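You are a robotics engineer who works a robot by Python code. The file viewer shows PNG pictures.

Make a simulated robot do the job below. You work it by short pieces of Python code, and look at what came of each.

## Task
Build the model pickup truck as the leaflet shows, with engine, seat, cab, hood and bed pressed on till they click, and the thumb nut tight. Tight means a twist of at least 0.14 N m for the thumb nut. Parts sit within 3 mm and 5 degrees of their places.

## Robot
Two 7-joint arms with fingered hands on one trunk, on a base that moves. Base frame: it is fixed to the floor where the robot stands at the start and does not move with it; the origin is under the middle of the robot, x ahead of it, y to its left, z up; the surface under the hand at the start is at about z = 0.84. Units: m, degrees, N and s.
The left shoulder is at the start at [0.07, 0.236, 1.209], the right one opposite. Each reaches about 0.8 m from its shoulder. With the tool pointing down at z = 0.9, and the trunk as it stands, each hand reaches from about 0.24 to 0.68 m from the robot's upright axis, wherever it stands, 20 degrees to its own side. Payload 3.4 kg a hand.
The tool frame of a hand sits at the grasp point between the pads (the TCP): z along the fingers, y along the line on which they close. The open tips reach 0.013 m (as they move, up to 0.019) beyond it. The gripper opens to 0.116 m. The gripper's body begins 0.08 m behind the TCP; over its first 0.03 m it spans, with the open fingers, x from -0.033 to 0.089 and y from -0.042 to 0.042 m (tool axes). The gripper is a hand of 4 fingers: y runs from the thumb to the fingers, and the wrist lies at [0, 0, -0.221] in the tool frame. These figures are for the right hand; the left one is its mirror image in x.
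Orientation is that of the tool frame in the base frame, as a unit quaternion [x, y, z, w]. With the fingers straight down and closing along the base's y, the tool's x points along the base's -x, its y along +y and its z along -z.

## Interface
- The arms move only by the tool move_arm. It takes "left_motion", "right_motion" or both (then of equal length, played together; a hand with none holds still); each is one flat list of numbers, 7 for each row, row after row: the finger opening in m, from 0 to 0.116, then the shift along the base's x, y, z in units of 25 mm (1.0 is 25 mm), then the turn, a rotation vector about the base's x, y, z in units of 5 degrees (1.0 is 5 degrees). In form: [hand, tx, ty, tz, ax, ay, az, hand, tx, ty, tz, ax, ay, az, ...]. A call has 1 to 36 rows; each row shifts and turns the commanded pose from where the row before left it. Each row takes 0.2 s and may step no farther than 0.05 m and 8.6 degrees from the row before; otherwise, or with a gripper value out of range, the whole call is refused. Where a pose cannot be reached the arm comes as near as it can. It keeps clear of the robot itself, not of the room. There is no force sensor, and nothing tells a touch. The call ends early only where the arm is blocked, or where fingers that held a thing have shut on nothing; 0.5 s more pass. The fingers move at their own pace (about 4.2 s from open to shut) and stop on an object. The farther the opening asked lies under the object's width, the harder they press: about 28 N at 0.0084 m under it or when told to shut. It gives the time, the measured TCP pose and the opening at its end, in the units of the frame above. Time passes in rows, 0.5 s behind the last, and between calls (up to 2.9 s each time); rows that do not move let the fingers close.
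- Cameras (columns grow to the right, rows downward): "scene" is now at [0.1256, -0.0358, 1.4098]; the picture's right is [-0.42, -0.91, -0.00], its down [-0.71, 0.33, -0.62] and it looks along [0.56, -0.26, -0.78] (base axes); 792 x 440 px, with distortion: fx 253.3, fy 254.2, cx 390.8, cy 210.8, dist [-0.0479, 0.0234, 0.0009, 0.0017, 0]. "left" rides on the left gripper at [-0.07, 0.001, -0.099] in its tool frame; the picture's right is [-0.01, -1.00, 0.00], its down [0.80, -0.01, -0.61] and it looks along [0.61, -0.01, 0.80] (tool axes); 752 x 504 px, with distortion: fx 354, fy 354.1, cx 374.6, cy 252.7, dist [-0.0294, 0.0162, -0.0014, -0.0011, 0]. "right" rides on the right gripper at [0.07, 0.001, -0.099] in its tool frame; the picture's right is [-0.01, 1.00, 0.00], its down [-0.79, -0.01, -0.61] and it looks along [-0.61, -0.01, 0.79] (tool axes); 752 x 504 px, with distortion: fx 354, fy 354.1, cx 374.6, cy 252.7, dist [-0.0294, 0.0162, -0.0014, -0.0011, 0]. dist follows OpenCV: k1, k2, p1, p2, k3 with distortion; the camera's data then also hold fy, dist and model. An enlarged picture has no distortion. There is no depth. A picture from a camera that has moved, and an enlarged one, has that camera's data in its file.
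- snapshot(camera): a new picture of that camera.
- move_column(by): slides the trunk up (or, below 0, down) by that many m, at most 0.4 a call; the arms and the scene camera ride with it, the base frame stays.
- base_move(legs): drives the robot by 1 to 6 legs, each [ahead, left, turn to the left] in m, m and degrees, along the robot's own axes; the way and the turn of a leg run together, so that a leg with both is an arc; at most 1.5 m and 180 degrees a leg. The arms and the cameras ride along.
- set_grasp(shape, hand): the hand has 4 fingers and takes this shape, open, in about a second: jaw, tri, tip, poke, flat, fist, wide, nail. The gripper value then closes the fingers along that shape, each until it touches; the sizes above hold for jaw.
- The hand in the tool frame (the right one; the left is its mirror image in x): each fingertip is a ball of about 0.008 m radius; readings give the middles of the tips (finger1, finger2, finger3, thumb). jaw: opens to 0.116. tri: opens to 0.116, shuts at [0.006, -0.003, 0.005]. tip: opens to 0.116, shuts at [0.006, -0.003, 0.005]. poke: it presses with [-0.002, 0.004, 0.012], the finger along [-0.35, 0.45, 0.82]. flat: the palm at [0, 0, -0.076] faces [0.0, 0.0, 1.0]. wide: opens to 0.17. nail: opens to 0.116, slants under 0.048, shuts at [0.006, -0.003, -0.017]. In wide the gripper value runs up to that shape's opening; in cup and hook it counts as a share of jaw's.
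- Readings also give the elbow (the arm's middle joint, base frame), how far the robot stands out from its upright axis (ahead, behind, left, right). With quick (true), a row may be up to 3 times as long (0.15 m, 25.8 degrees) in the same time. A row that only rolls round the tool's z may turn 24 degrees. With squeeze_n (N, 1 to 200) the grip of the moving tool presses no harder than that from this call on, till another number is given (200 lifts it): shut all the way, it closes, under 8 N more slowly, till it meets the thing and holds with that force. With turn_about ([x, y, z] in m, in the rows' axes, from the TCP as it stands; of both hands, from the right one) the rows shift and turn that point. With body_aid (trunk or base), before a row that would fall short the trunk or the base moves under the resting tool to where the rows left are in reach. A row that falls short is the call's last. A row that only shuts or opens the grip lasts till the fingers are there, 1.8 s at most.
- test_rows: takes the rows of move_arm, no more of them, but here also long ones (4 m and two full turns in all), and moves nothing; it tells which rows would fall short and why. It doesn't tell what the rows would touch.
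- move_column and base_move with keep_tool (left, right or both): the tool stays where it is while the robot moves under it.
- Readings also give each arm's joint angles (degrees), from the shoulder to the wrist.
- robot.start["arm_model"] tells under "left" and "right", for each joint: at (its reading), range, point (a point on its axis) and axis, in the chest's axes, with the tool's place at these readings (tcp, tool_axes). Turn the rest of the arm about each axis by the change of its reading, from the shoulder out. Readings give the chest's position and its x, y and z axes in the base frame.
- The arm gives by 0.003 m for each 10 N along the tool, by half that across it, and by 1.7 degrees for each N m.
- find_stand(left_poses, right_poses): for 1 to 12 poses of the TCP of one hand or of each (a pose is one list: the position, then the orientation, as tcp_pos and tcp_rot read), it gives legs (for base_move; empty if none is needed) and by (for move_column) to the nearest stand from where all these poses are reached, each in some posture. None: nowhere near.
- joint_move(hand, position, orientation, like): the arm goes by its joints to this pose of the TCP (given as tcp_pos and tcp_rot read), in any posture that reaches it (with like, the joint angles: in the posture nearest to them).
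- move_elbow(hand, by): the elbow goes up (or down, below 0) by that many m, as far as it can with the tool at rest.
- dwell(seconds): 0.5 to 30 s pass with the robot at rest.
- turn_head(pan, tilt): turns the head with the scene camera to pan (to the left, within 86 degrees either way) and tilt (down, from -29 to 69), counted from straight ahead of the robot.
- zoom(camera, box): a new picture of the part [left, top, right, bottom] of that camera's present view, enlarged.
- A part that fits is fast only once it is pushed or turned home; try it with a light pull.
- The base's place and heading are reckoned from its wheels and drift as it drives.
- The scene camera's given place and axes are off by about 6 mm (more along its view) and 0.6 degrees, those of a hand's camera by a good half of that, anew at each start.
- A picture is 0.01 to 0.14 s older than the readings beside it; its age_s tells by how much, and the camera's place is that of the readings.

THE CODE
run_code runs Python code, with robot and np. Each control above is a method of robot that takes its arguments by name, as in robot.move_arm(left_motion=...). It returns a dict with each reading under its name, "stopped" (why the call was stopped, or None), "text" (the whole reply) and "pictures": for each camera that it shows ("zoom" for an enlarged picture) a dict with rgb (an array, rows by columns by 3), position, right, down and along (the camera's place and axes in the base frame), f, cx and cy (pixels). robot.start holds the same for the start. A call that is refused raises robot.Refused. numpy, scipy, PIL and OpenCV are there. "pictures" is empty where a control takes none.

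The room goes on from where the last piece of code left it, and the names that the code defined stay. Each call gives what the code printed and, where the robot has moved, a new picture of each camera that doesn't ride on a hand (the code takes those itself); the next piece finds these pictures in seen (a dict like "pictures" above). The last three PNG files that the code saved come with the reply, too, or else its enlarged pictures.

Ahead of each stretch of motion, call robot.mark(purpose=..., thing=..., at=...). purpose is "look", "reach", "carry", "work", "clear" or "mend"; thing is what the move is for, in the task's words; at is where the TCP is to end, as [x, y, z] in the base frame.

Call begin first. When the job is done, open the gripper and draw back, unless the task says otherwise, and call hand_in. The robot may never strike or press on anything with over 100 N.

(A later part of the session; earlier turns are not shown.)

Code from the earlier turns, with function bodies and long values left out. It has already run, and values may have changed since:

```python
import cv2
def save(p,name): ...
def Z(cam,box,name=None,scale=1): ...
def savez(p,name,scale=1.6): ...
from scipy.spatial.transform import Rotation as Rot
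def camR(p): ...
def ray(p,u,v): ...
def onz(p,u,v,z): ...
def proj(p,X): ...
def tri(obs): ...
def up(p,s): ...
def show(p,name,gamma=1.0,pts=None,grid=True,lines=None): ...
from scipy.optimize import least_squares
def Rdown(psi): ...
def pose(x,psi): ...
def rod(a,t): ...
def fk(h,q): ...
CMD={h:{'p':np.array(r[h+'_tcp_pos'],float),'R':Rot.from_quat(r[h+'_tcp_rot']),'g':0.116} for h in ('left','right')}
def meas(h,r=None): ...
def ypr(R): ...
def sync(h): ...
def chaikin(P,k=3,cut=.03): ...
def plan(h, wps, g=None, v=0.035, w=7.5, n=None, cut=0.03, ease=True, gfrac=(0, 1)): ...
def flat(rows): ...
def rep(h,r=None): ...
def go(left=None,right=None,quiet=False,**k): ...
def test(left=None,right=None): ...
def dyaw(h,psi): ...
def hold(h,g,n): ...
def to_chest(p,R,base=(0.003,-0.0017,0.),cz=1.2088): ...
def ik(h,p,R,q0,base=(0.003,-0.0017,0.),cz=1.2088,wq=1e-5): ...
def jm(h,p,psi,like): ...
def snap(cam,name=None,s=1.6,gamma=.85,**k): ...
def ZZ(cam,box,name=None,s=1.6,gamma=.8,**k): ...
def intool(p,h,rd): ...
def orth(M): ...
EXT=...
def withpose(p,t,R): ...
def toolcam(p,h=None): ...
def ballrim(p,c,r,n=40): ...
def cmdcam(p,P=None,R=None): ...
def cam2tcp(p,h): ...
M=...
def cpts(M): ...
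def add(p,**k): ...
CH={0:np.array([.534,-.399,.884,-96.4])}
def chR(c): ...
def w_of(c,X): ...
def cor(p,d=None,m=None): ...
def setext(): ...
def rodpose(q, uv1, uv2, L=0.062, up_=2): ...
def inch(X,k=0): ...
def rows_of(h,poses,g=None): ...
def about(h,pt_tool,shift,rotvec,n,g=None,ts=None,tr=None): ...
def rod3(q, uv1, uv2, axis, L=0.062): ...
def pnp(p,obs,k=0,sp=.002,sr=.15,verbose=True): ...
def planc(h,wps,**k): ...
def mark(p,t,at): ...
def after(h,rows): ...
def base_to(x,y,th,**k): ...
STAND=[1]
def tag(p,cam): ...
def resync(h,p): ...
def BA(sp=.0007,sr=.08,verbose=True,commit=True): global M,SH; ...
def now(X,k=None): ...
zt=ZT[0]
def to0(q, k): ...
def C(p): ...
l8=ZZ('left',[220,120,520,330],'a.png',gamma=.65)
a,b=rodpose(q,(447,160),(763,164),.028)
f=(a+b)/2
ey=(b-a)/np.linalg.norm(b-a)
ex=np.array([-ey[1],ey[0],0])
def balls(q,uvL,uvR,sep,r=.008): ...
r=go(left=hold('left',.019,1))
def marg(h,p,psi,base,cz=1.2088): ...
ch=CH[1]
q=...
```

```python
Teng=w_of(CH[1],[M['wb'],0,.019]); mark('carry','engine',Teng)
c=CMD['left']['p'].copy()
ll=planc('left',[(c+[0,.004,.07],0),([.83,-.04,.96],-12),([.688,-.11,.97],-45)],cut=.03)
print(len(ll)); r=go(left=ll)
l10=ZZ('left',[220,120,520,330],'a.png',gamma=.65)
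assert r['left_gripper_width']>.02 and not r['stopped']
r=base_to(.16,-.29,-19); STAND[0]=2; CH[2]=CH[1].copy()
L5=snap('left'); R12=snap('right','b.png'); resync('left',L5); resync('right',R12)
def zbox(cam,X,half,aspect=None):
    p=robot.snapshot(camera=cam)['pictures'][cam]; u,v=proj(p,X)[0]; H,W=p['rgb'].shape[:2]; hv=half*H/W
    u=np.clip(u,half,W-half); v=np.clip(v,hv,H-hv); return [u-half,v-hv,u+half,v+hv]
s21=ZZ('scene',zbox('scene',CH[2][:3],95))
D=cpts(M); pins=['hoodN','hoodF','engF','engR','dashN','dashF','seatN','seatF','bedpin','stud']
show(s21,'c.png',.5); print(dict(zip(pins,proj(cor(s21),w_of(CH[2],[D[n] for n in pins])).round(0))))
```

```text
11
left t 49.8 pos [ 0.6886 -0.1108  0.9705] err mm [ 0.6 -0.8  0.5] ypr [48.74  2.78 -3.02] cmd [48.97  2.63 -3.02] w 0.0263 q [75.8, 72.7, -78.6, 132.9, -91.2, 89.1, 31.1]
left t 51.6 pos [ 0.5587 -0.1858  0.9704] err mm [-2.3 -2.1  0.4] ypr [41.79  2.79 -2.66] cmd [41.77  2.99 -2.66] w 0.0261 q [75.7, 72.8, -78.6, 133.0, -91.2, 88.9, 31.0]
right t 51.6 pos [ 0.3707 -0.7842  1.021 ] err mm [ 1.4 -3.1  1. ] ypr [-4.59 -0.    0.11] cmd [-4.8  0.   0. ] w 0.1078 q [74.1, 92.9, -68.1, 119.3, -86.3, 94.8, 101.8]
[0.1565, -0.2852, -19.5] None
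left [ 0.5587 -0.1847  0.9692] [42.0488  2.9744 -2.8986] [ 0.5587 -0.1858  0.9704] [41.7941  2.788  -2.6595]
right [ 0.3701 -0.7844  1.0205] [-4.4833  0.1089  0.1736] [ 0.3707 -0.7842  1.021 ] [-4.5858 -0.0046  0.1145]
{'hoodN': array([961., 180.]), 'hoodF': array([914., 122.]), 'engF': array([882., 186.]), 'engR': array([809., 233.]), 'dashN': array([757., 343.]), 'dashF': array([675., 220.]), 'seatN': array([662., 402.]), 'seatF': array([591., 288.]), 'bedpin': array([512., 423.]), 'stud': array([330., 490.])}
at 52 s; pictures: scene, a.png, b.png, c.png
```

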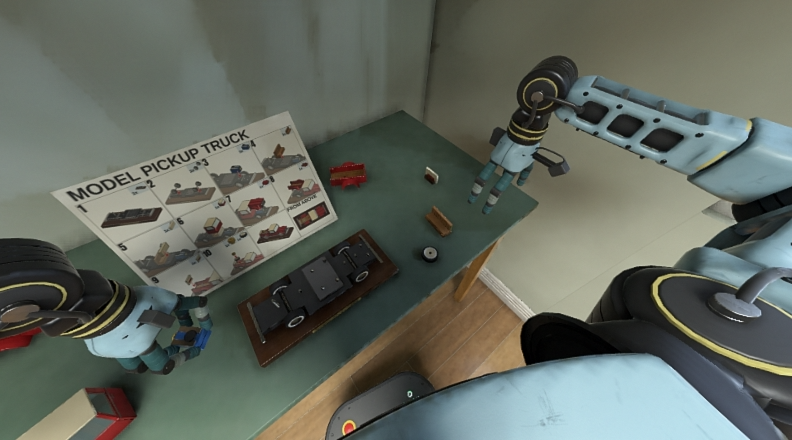

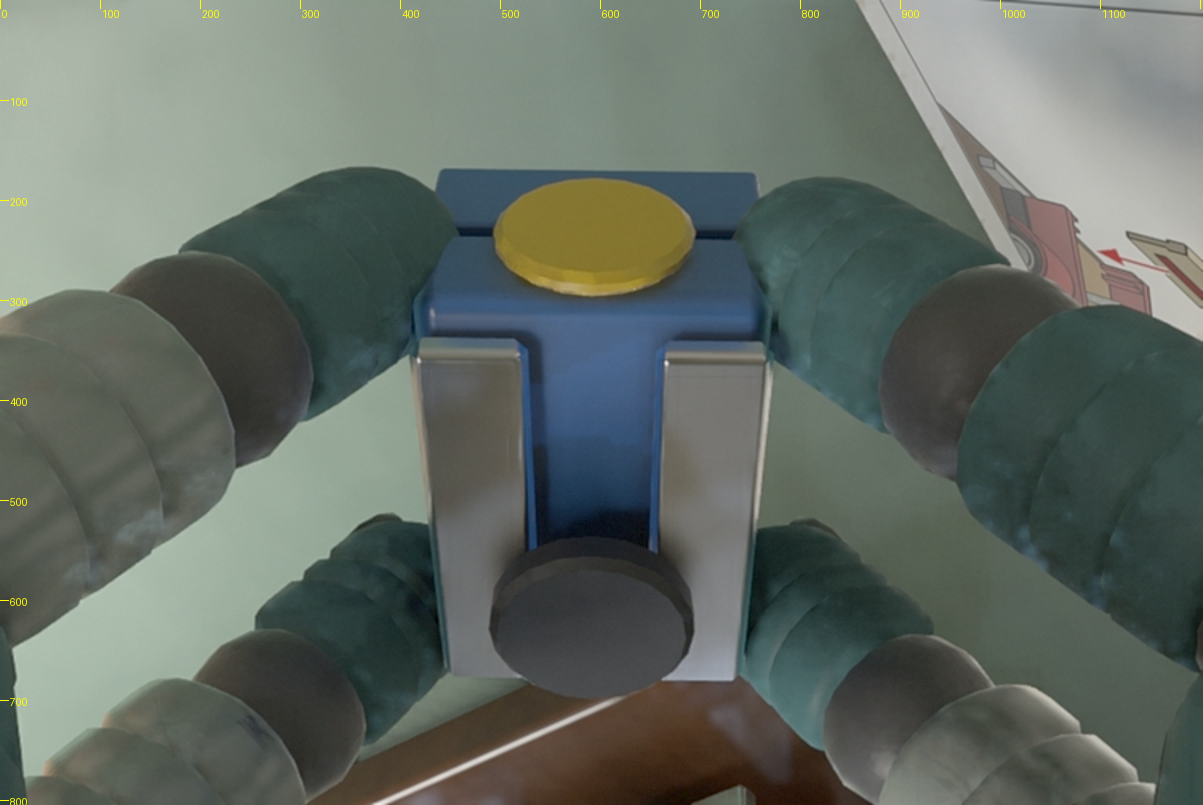

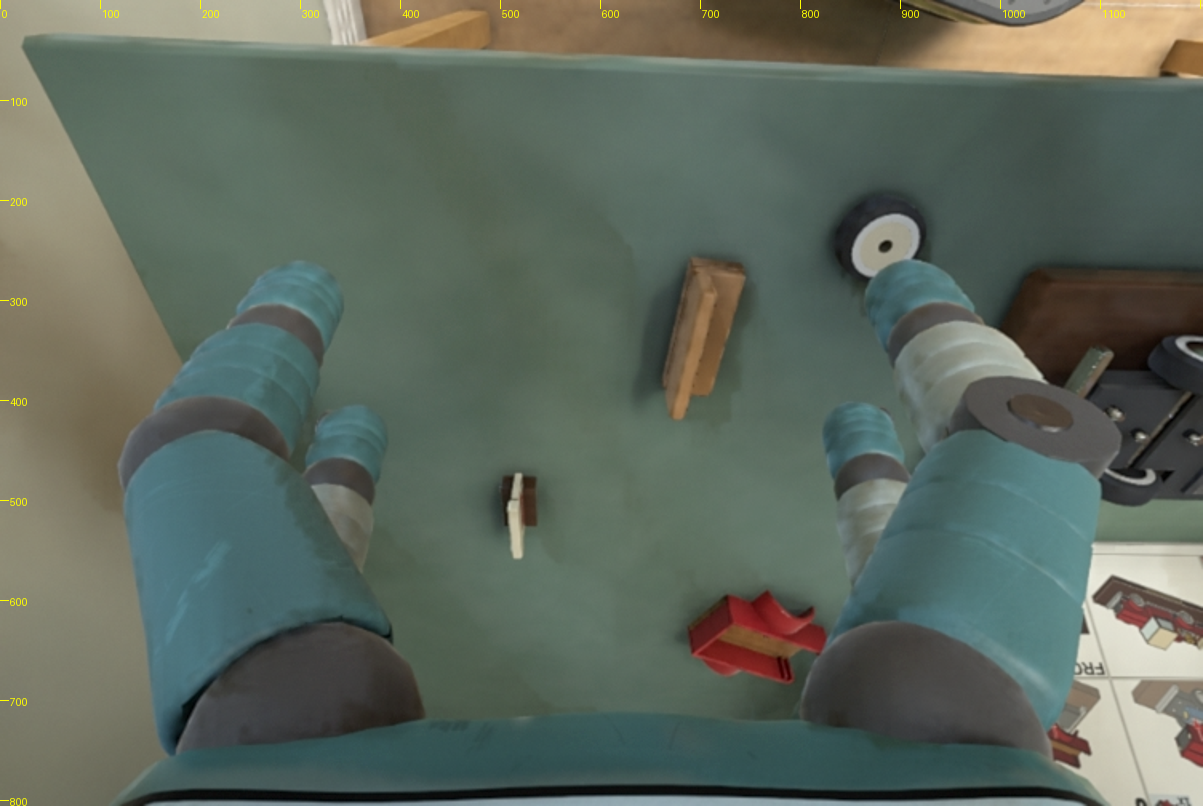

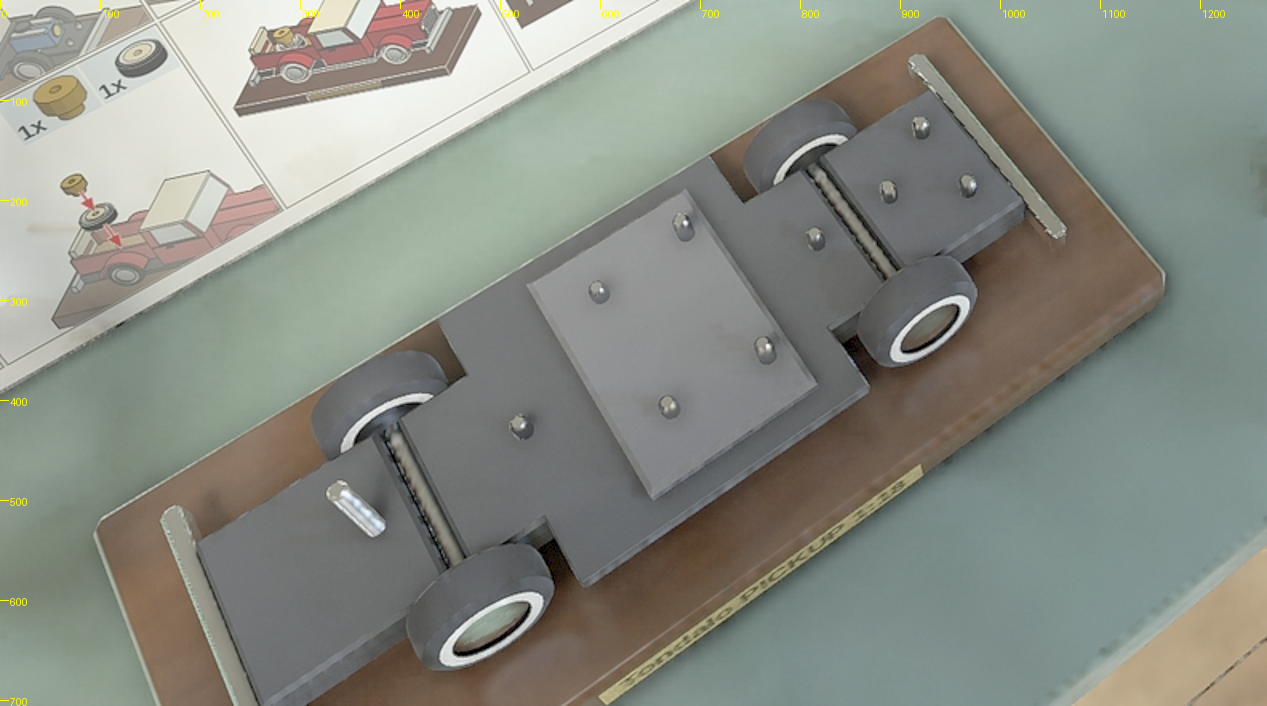

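```python
add(s21,hoodN=(969,180),hoodF=(922,121),engF=(888,185),engR=(815,233),dashN=(764,342),dashF=(682,218),seatN=(668,402),seatF=(597,286),bedpin=(518,420),stud=(336,489))
BA(verbose=False); print(CH)
LBL=now(w_of(CH[0],inch([.7175,-.1282,.8409],1))); LTL=now(w_of(CH[0],inch([.8623,-.1458,1.1052],1)))
le=chR(CH[2]).apply([1,0,0]); lu=(LTL-LBL); LH=np.linalg.norm(lu); lu/=LH
def leaf(x0,x1,y0,y1,name,ppm=10000):
    cs=np.array([LBL+le*x+lu*y for x,y in((x0,y1),(x1,y1),(x1,y0),(x0,y0))])
    sn=robot.snapshot(camera='scene')['pictures']['scene']; uv=proj(sn,cs); p=ZZ('scene',[*(uv.min(0)-2),*(uv.max(0)+2)])
    W,H=int((x1-x0)*ppm),int((y1-y0)*ppm); Hm=cv2.getPerspectiveTransform(proj(cor(p),cs).astype(np.float32),np.float32([[0,0],[W,0],[W,H],[0,H]]))
    im=cv2.warpPerspective(p['rgb'],Hm,(W,H),flags=cv2.INTER_CUBIC); show({'rgb':im},name,.8); return im
p5=leaf(.005,.115,.085,.18,'a.png'); p4=leaf(.305,.415,.17,.265,'b.png'); p12=leaf(.305,.415,.005,.095,'c.png')
```

```text
cost 113.8 rms px 0.94 n 193 table 0.8381601646033582
{0: array([  0.5322,  -0.3985,   0.8869, -96.2926]), 1: array([  0.5346,  -0.4025,   0.8869, -96.5209]), 2: array([  0.5326,  -0.4042,   0.8869, -96.8164])}
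at 52 s; pictures: a.png, b.png, c.png
```

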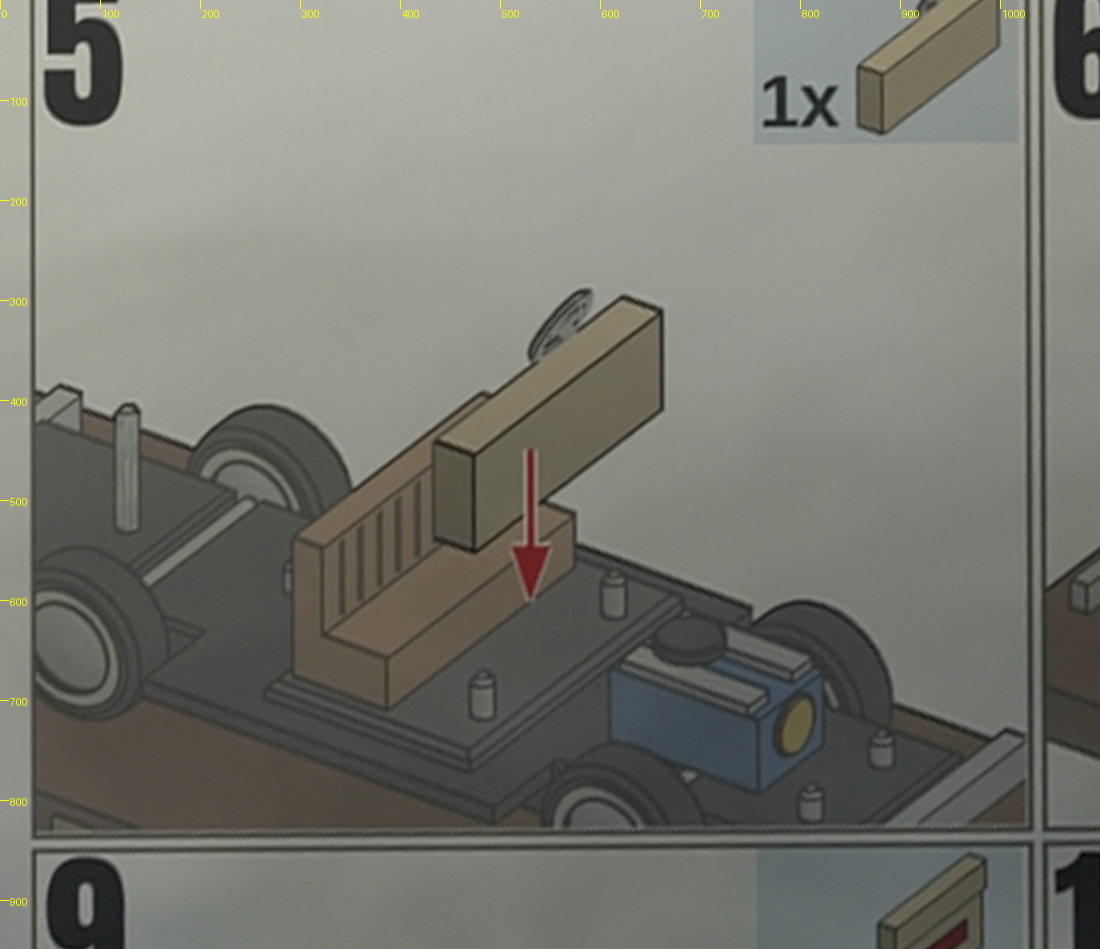

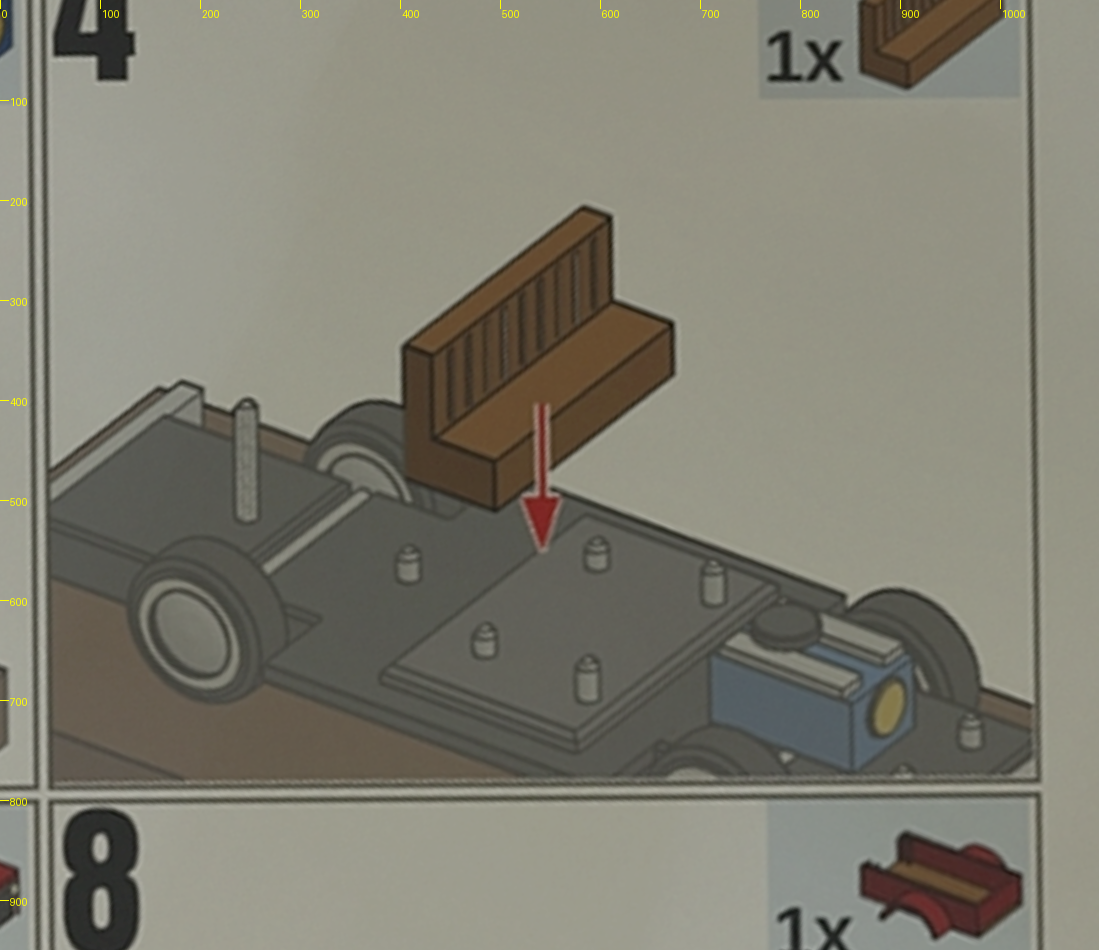

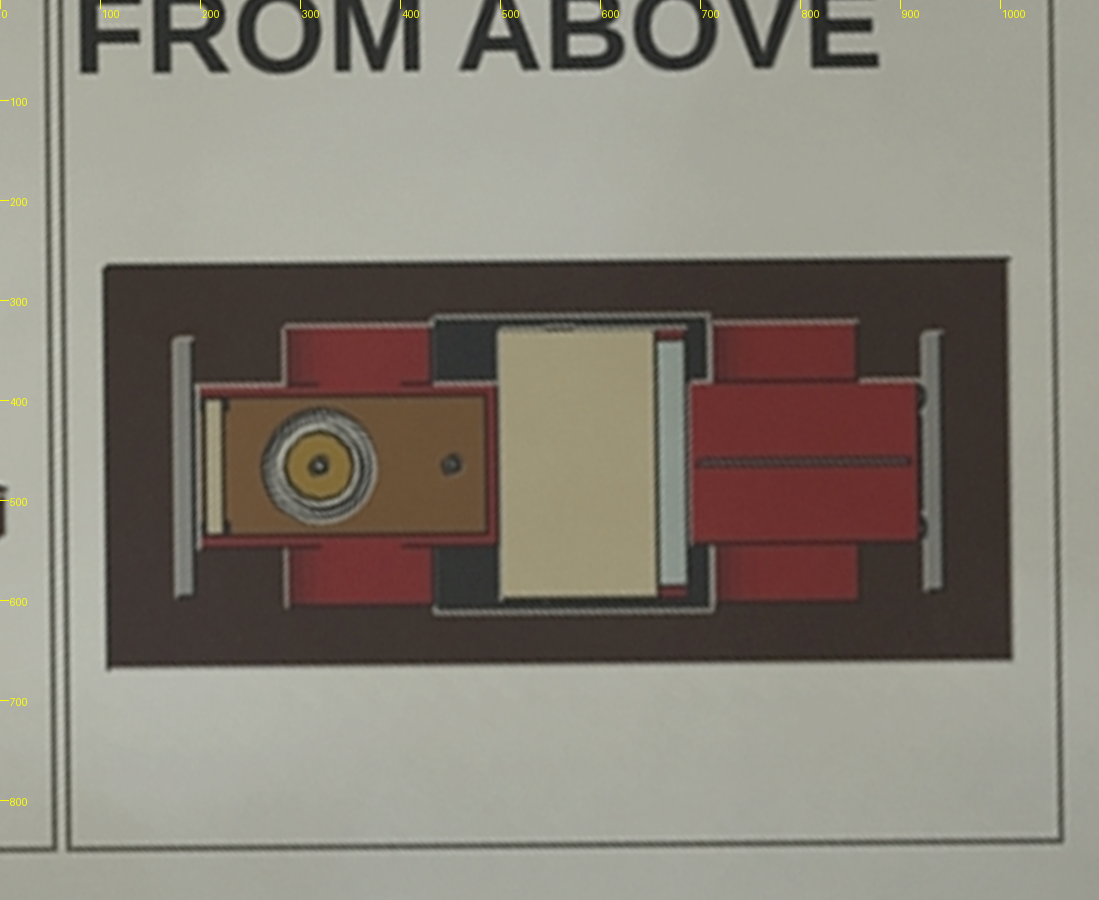

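```python
def dlt(XU):
    X=np.array([x for x,_ in XU])*10; U=np.array([u for _,u in XU],float)/500; A=[];b=[]
    for x,(u,v) in zip(X,U):
        A.append([*x,1,0,0,0,0,*(-u*x)]); b.append(u); A.append([0,0,0,0,*x,1,*(-v*x)]); b.append(v)
    for i in range(3): e=np.zeros(11); e[8+i]=.02; A.append(e); b.append(0)
    Pm=np.r_[np.linalg.lstsq(np.array(A),np.array(b),rcond=None)[0],1].reshape(3,4)
    def pr(x): y=Pm@np.r_[np.array(x)*10,1]; return y[:2]/y[2]*500
    print('res',np.round([pr(x)-u for x,u in XU],1).ravel())
    def back(u,v,z=None,y=None):
        f=(lambda s:[s[0],s[1],z]) if z is not None else (lambda s:[s[0],y,s[1]])
        return np.round(np.array(f(least_squares(lambda s:pr(f(s))-[u,v],[0,0]).x))*1e3,1)
    return back
D=cpts(M)
def atz(n,z): return np.r_[D[n][:2],z]
b5=dlt([(D['stud'],(127,407)),(atz('stud',0),(127,526)),(D['dashN'],(482,673)),(D['dashF'],(614,574)),(D['hoodN'],(811,787)),(D['hoodF'],(881,733)),(atz('hoodF',0),(881,762)),(D['cfRN'],(265,696)),(D['cfFN'],(470,772)),(D['plFN'],(494,809)),(D['plRN'],(146,683)),(D['plFF'],(750,607))])
print('engine',b5(760,790,0),b5(612,736,0),b5(760,790,y=-.014),b5(612,736,y=-.014),b5(760,716,y=-.014))
print('floor top',b5(470,749,y=-.043))
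print('seat',b5(388,708,y=-.04),b5(296,675,y=-.04),b5(388,657,y=-.04),b5(325,634,y=-.04),b5(295,538,y=-.04), b5(575,512,y=.04))
print('dash',b5(436,537,y=-.04),b5(474,551,y=-.04),b5(474,455,y=-.04),b5(663,311,y=.04),b5(623,297,y=.04))
b4=dlt([(D['stud'],(246,401)),(atz('stud',0),(247,516)),(D['bedpin'],(408,549)),(D['seatN'],(485,625)),(D['seatF'],(597,539)),(D['dashN'],(588,658)),(D['dashF'],(713,563)),(D['hoodF'],(971,716)),(D['cfRN'],(382,682)),(D['cfFN'],(577,752)),(D['plFF'],(845,597))])
print('engine',b4(853,772,0),b4(712,721,0),b4(853,772,y=-.014),b4(712,721,y=-.014))
print('seat',b4(496,511,y=-.04),b4(406,479,y=-.04),b4(674,374,y=.04),b4(584,207,y=.04))
```

```text
res [ 0.4 -0.7 -0.   0.6  0.1  2.2 -0.8 -1.  -0.6  0.8 -0.  -0.3  1.1 -1.3  1.2  1.8  0.8  0.2 -0.8 -1.3 -1.  -1.9 -0.3  0.8]
engine [101.1 -12.4   0. ] [ 57.2 -12.3   0. ] [102.3 -14.    1.2] [ 58.4 -14.    1.3] [103.  -14.   21.9]
floor top [ 36.7 -43.    5. ]
seat [ 10.3 -40.    5.9] [-17.  -40.    5.7] [ 10.4 -40.   20. ] [ -8.3 -40.   20.1] [-17.1 -40.   43.9] [10.2 40.  19.6]
dash [ 25.3 -40.   58.7] [ 36.7 -40.   58.6] [ 37.2 -40.   86. ] [38.4 40.  86.4] [26.3 40.  86.2]
res [ 0.5 -0.9 -0.1  0.4  0.2 -0.4 -0.4  2.4 -0.4  1.9 -0.4  0.4 -0.2 -1.3 -0.  -0.4 -0.6 -1.8  1.1 -0.   0.3 -0.3]
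engine [101.  -13.4   0. ] [ 57.7 -13.6   0. ] [101.4 -14.    0.4] [ 58.  -14.    0.3]
seat [ 11.2 -40.   57.7] [-17.1 -40.   57.4] [11.6 40.  57.9] [-15.  40.  99.]
at 52 s; pictures: none, as the robot has not moved
```

```python
def cmdcam(p,P=None,R=None):
    h=p['cam']
    if P is None: P,R=p['cmd']
    return withpose(p,P+R.apply(EXT[h]['t']),R.as_matrix()@EXT[h]['R'])
def Rz(a): return Rot.from_euler('z',a,degrees=True)
def in_cam(q,t,R):
    Rc=Rot.from_matrix(camR(q)); return Rc.inv().apply(t-q['position']),Rc.inv()*R
def from_cam(q,t,R):
    Rc=Rot.from_matrix(camR(q)); return Rc.apply(t)+q['position'],Rc*R
def refit(p,tR,obs,sp=.003,sr=.5,verbose=True):
    # part pose in camera frame from model points
    q=withpose(p,np.zeros(3),np.eye(3)); X=np.array([x for x,_ in obs],float); U=np.array([u for _,u in obs],float); t,R=tR
    g=lambda d:(t+R.apply(d[:3]),R*Rot.from_rotvec(d[3:]))
    def f(d): a,b=g(d); return np.r_[(proj(q,b.apply(X)+a)-U).ravel()/1.2,d[:3]/sp,d[3:]/np.radians(sr)]
    s=least_squares(f,np.zeros(6),x_scale=1e-3)
    if verbose: print('part moved',(s.x[:3]*1e3).round(2),np.degrees(s.x[3:]).round(2),'res',(s.fun[:-6]*1.2).round(1))
    return g(s.x)
def partpt(p,tR,uv,axis,val):
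    q=withpose(p,np.zeros(3),np.eye(3)); o,d=ray(q,*uv); t,R=tR; o=R.inv().apply(o-t); d=R.inv().apply(d); return o+d*(val-o[axis])/d[axis]
q=cmdcam(l8); a,b=rodpose(q,(447,160),(763,164),.028); yaw=np.degrees(np.arctan2(*(b-a)[1::-1]))+90
E0=in_cam(q,(a+b)/2-Rz(yaw).apply([.022,0,0]),Rz(yaw))
EM={'bl':np.array([.022,.014,0]),'br':np.array([.022,-.014,0]),'fil':partpt(l8,E0,(601,616),2,.0275),'disc':partpt(l8,E0,(603,214),0,.024),'rl':partpt(l8,E0,(456,666),2,.023),'rr':partpt(l8,E0,(748,668),2,.023)}
print(yaw,EM)
E1=refit(l10,E0,[(EM['bl'],(439,169)),(EM['br'],(757,173)),(EM['fil'],(591,628)),(EM['disc'],(595,226)),(EM['rl'],(445,678)),(EM['rr'],(741,681))])
def tcp_for(h,tR,Xch,yaw=0):
    tt=EXT[h]['t']+EXT[h]['R']@tR[0]; Rt=Rot.from_matrix(EXT[h]['R'])*tR[1]
    c=CH[STAND[0]]; R=chR(c)*Rz(yaw)*Rt.inv(); return w_of(c,Xch)-R.apply(tt),R
T,Rt=tcp_for('left',E1,[.0798,0,.016]); print(T,ypr(Rt))
c=CMD['left']['p']; dy=dyaw('left',ypr(Rt)[0]); print(dy)
ll=planc('left',[([.535,-.33,.975],dy*.5),(T+[0,0,.045],dy),(T,dy),Rt],cut=.03)
print(len(ll)); test(left=ll)
```

```text
93.71340767663625 {'bl': array([0.022, 0.014, 0.   ]), 'br': array([ 0.022, -0.014,  0.   ]), 'fil': array([-0.0072, -0.    ,  0.0275]), 'disc': array([0.024 , 0.0001, 0.0129]), 'rl': array([-0.0189,  0.0138,  0.023 ]), 'rr': array([-0.0188, -0.0141,  0.023 ])}
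part moved [-0.19  0.7   1.39] [-0.16 -0.04 -0.2 ] res [-0.5 -0.4  0.   1.1  0.6  1.1 -0.3 -1.1  1.1 -0.4 -0.8 -0.1]
[ 0.5231 -0.4841  0.92  ] [-96.4004  -0.6083   3.9966]
-138.321900280569
22
every row is in reach
left fingertips at the last pose, as now bent (base frame): [[0.541, -0.504, 0.915], [0.545, -0.466, 0.918], [0.508, -0.462, 0.918], [0.504, -0.5, 0.916]]
at 52 s; pictures: scene
```

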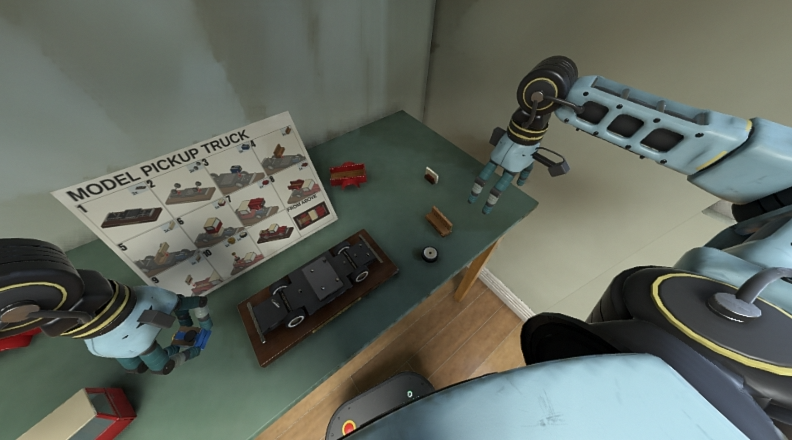

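```python
r=go(left=ll)
l11=ZZ('left',[170,0,580,275],'a.png',gamma=.65); l11b=ZZ('left',[220,120,520,330])
s22=ZZ('scene',zbox('scene',w_of(CH[2],[.07,0,0]),66),'b.png',gamma=.5)
r13=ZZ('right',[627,205,752,330],'c.png',gamma=.6)
```

```text
left t 57.1 pos [ 0.5243 -0.4828  0.9194] err mm [ 1.2  1.3 -0.6] ypr [-96.22  -0.78   3.94] cmd [-96.4   -0.61   4.  ] w 0.0261 q [80.1, 1.7, -91.6, 82.9, -99.6, 90.9, -85.2]
at 57 s; pictures: scene, a.png, b.png, c.png
```

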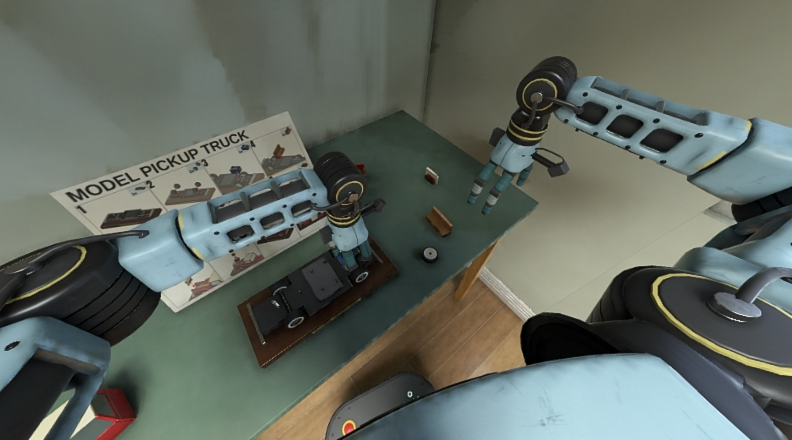

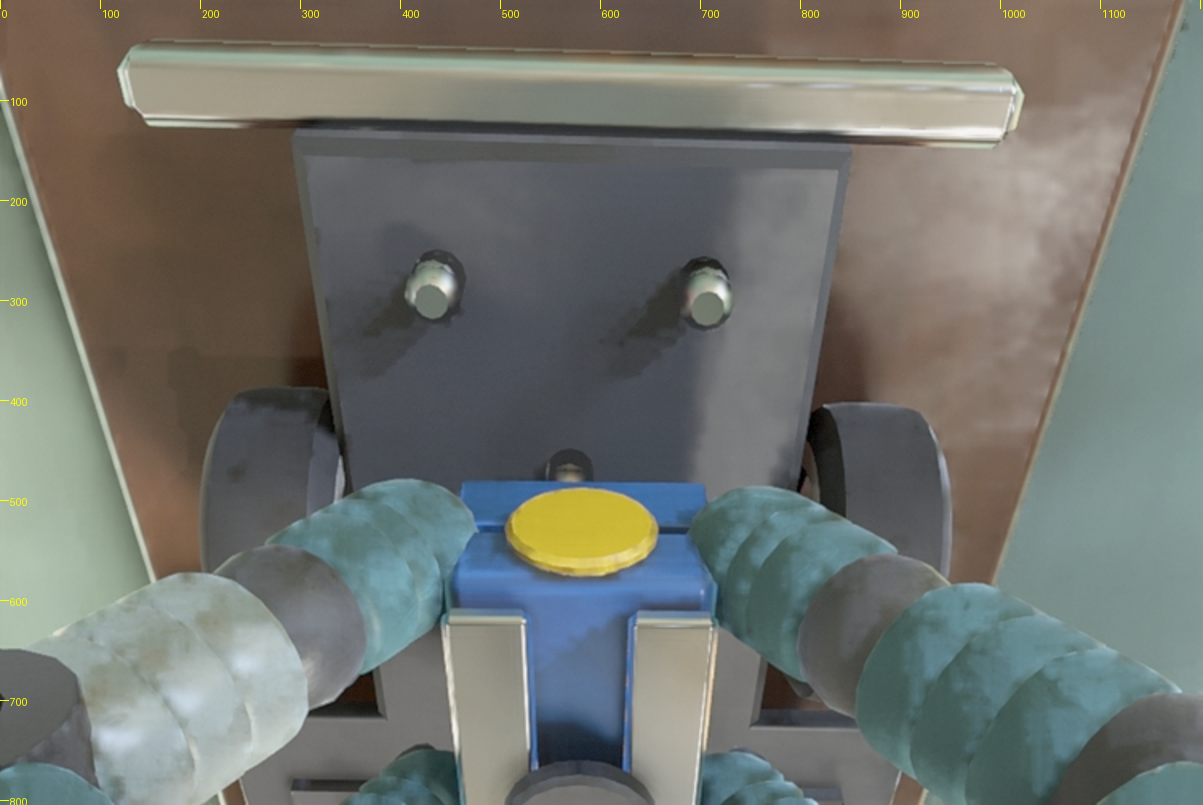

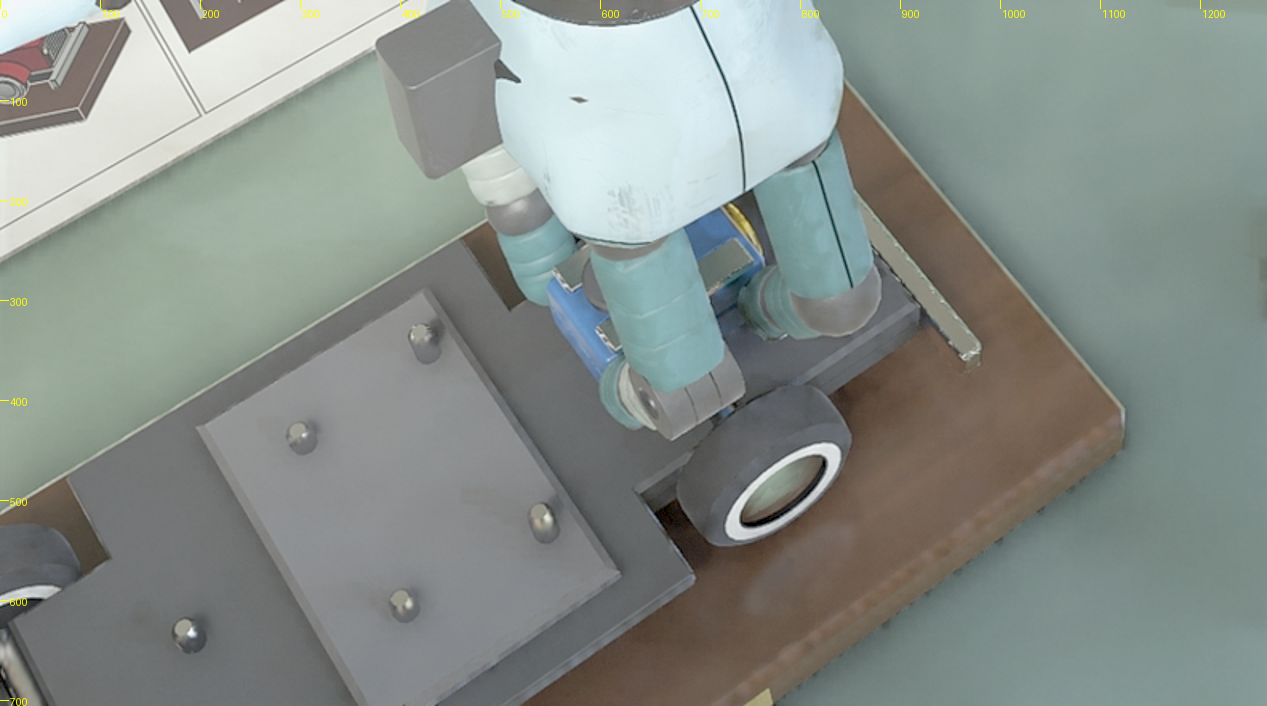

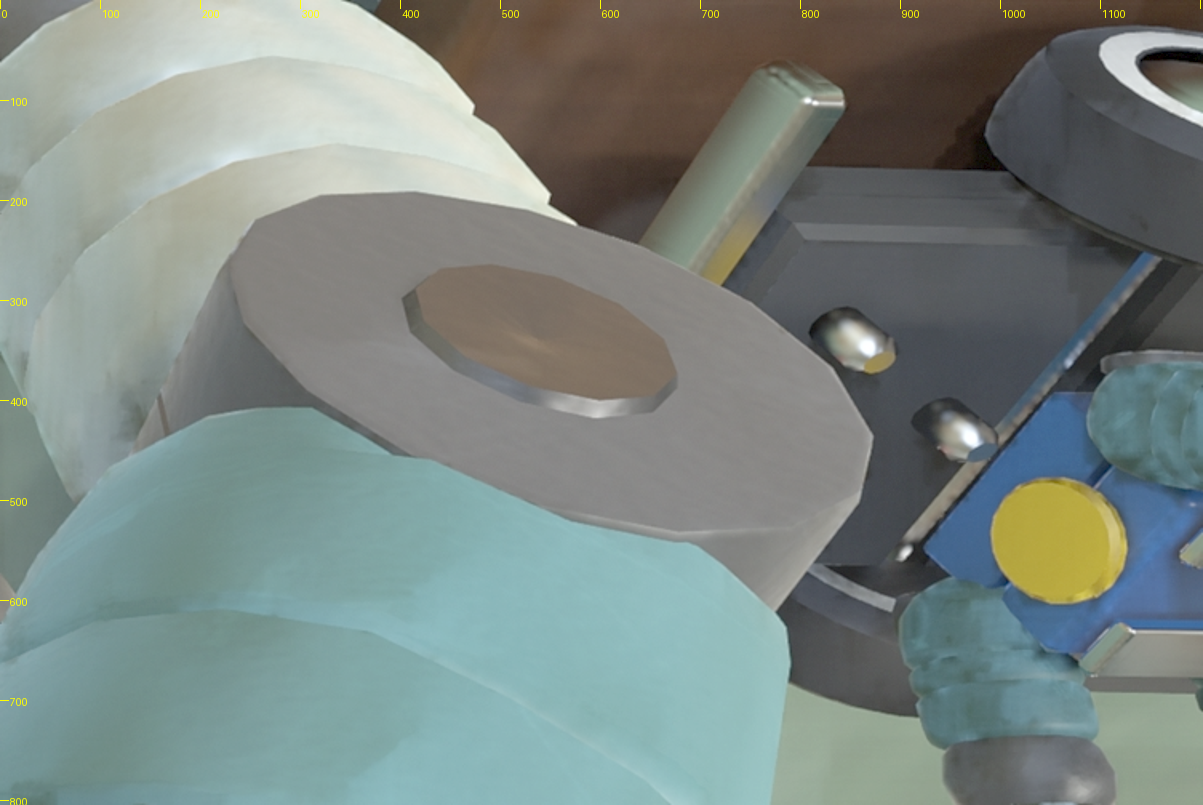

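```python
add(l11,hoodF=(431.5,301.5),hoodN=(707.5,309),frontF=(292,129),frontN=(851,145))
add(s22,dashN=(540,512),dashF=(422,331),seatN=(401,597),seatF=(299,429),bedpin=(185,625))
add(r13,hoodN=(879,362),engF=(982,453),frontN=(795,222))
BA(verbose=True)
def part_in_ch(q,tR):
    t,R=from_cam(q,*tR); c=CH[STAND[0]]; return inch(t,STAND[0]),(chR(c).inv()*R)
t,R=part_in_ch(C(l11),E1); print('engine',t*1e3,R.as_euler('zyx',degrees=True))
for uv1,uv2 in(((463,481),(924,547)),((705,484),(1057,392))):
    X,e=tri([(C(l11),*uv1),(C(r13),*uv2)]); print(inch(X,2)*1e3,e)
```

```text
cost 128.1 rms px 0.96 n 205 table 0.8379389893575325
{'wb': 80.01, 'gw': 3.51, 'hw': 29.86, 'ch': 1.48, 'gd': 7.25, 'xr': -51.77, 'xf': 51.42, 'pw': 54.48, 'bedx': -45.23, 'pinz': 7.67, 'studx': -95.14, 'studz': 33.78, 'e1': 64.83, 'e2': 94.7, 'hx': 118.19, 'hy': 15.02, 'dx': 29.89, 'dy': 27.98, 'dz': 15.45, 'sx': -4.2, 'sy': 25.0, 'sz': 11.38, 'cr': -22.59, 'cf': 38.07, 'cw': 44.84, 'cz': 4.04, 'rear': -142.36, 'front': 132.11}
{'a1F': array([ 0.549 , -0.0881,  0.859 ]), 'a1N': array([ 0.4878, -0.0816,  0.8589]), 'a2F': array([ 0.5198, -0.163 ,  0.8589]), 'a2N': array([ 0.458 , -0.1563,  0.8589]), 'labR': array([ 0.4647, -0.3254,  0.8436]), 'labF': array([ 0.4508, -0.4449,  0.8455]), 'nut': array([0.5282, 0.148 , 0.8594]), 'spare': array([ 0.4175, -0.6434,  0.8532]), 't_eFN': array([ 0.9227, -0.0136,  0.8381]), 't_eRN': array([ 0.9259, -0.0573,  0.8382]), 't_eFF': array([ 0.9508, -0.0116,  0.8381]), 'efil': array([ 0.9393, -0.0426,  0.8645]), 't_dRN': array([ 0.7822, -0.0386,  0.8382]), 't_dFN': array([ 0.7836, -0.0501,  0.8382]), 't_dRF': array([ 0.8623, -0.0299,  0.8381])}
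{0: array([  0.5323,  -0.3987,   0.8866, -96.2542]), 1: array([  0.5345,  -0.4027,   0.8866, -96.4868]), 2: array([  0.5337,  -0.4046,   0.8866, -96.9271])}
scene [-1.06 -2.58 -1.22] [-0.    0.03 -0.33] sd [1.17 1.33 1.18] [0.1  0.1  0.08]
left [ 2.16 -2.11  0.55] [-0.    0.24 -0.15] sd [0.29 0.93 0.94] [0.17 0.11 0.1 ]
right [-1.96 -2.12 -2.22] [-0.36  0.36 -0.15] sd [0.22 0.73 0.79] [0.06 0.07 0.07]
[(('scene', 0.0, 'cfRN'), array([-3.4, -1.5])), (('right', 0.0, 'plFN'), array([-0. , -3.3])), (('right', 14.4, 'rgFr'), array([-3.1,  0.8])), (('right', 17.3, 'plRF'), array([0.3, 3. ])), (('right', 37.5, 'cfFN'), array([-1.6, -3.3]))]
engine [78.1909 -1.9904 14.2295] [0.3649 0.1824 0.169 ]
[99.7239 12.0546 13.5083] [0.0001147096555923262, 0.0001147096555921131]
[100.608  -15.8567  14.2198] [6.834076719970658e-05, 6.83407671998089e-05]
at 57 s; pictures: none, as the robot has not moved
```

```python
def tool_of(h,tR): return EXT[h]['t']+EXT[h]['R']@tR[0]
def nudge(h,tR,d_mm,rot=(0,0,0),n=2,**k):
    Rc=chR(CH[STAND[0]]); return about(h,tool_of(h,tR),Rc.apply(np.array(d_mm)/1e3),Rc.apply(rot),n,**k)
r=go(left=nudge('left',E1,[1.6,1.95,-4.6],(0,0,-.5),2,ts=.5))
l12=ZZ('left',[170,0,580,275],'a.png',gamma=.65); r14=ZZ('right',[627,205,752,330],'c.png',gamma=.6)
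```

```text
left t 58.0 pos [ 0.5258 -0.484   0.9158] err mm [1.  1.9 0.4] ypr [-96.71  -0.65   4.1 ] cmd [-96.9   -0.64   3.99] w 0.0261 q [79.9, 1.2, -91.9, 81.7, -99.8, 90.5, -86.4]
at 58 s; pictures: scene, a.png, c.png
```

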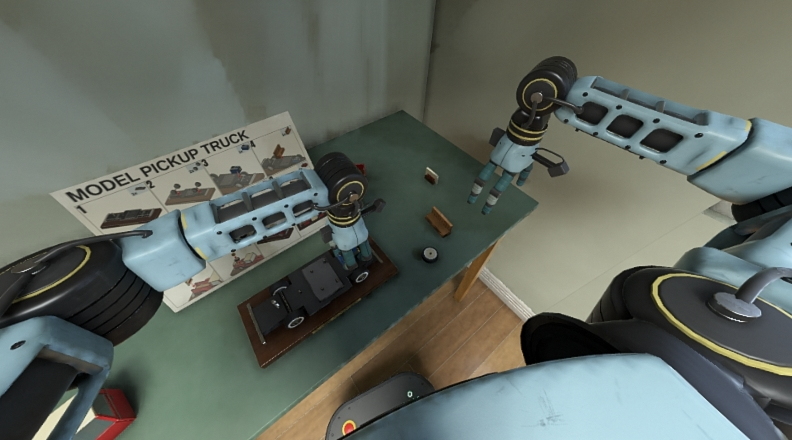

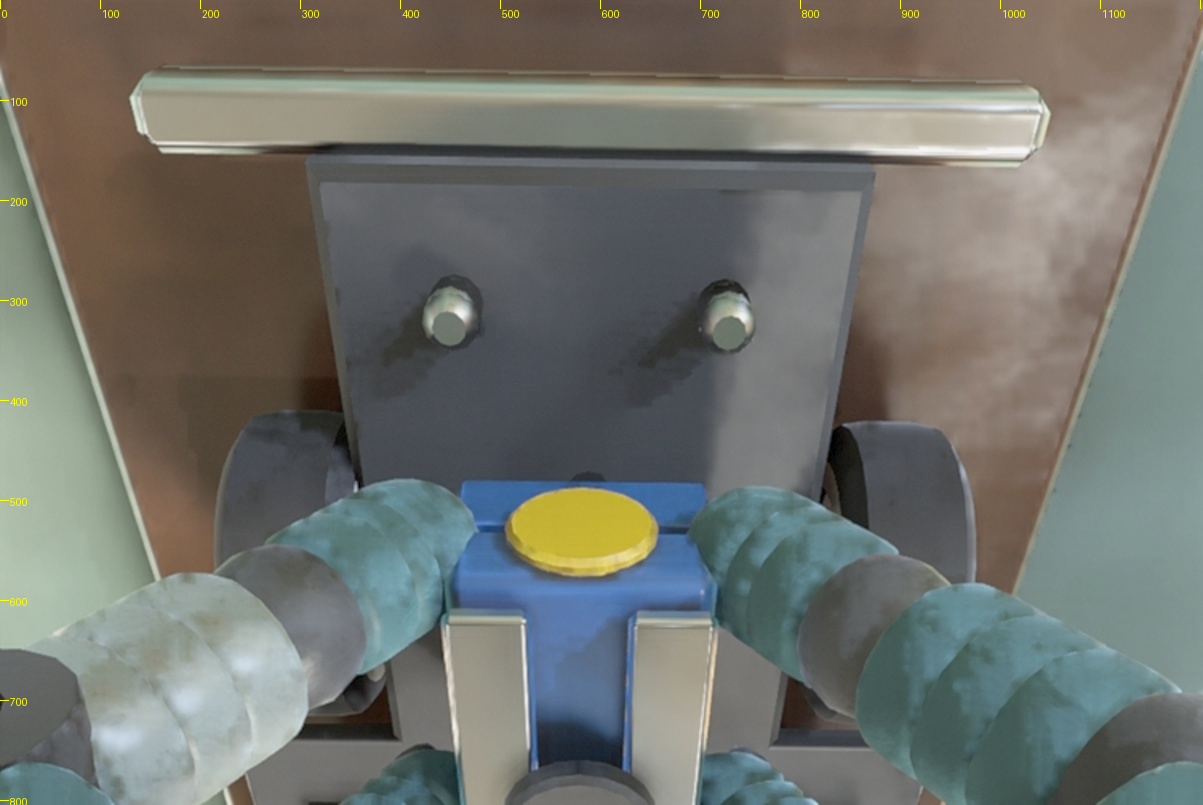

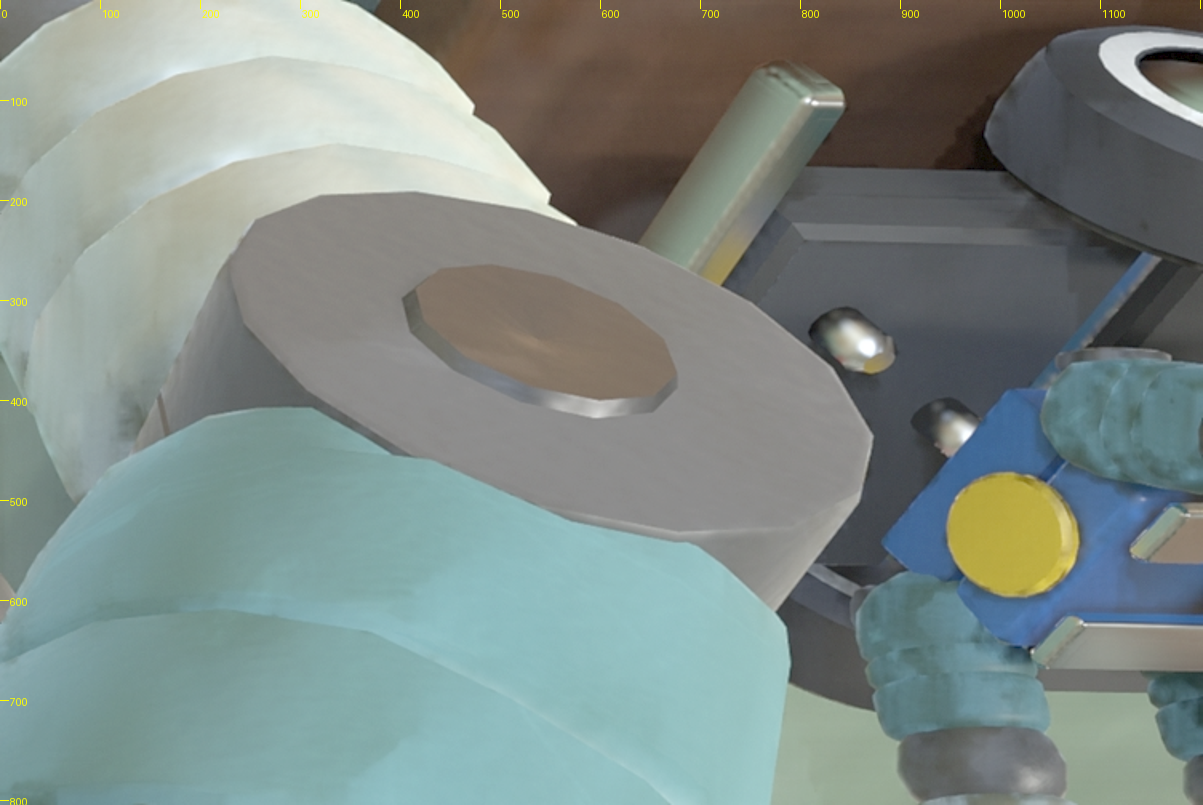

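```python
q=pnp(l12,dict(hoodF=(449,328.5),hoodN=(729,333),frontF=(306,156),frontN=(875,166)),2,sr=.1)
t,R=part_in_ch(q,E1); print('engine',t*1e3,R.as_euler('zyx',degrees=True))
for uv1,uv2 in(((463,481),(882,542)),((705,484),(1009,389))):
    X,e=tri([(q,*uv1),(C(r13),*uv2)]); print(inch(X,2)*1e3,e)
```

```text
pnp [ 0.68 -0.87 -1.11] [ 0.01  0.01 -0.06] res [-0.4 -1.9  0.2 -1.3 -0.6  1.   0.8  2.1]
engine [79.6237  0.4892 10.6716] [-0.0774  0.2338  0.0935]
[101.4255  14.3708  10.1439] [6.178231936209932e-05, 6.178231936216863e-05]
[102.125  -13.42    10.7094] [0.0002555994417198558, 0.00025559944171993696]
at 58 s; pictures: none, as the robot has not moved
```

```python
def zrows(h,dzs,dxy=(0,0),g=None):
    c=CMD[h]['p']; d=chR(CH[STAND[0]]).apply([dxy[0]/1e3,dxy[1]/1e3,0])
    return rows_of(h,[(c+d+[0,0,z/1e3],CMD[h]['R']) for z in dzs],g)
mark('work','engine',CMD['left']['p']-[0,0,.0105])
z_home=CMD['left']['p'][2]-.0105
r=go(left=zrows('left',[-2,-4.5,-7,-9.5,-12,-14,-16],(0.1,-.4))); print(r['left_fingertips'])
l13=ZZ('left',[170,0,580,275],'a.png',gamma=.65); r15=ZZ('right',[627,205,752,330],'c.png',gamma=.6)
print(cam2tcp(l12,'left')[0],cam2tcp(l13,'left')[0])
```

```text
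left t 59.7 pos [ 0.5261 -0.4845  0.9032] err mm [1.7 1.5 3.8] ypr [-96.71  -0.72   4.02] cmd [-96.9   -0.64   3.99] w 0.0262 q [78.9, 0.9, -92.9, 80.7, -100.7, 89.3, -86.7]
[[-0.0191, 0.0187, 0.0037], [0.0188, 0.0197, 0.0043], [0.0191, -0.0183, 0.0036], [-0.019, -0.0186, 0.0029]]
[ 0.5238 -0.483   0.9153] [ 0.5241 -0.4835  0.9045]
at 60 s; pictures: scene, a.png, c.png
```

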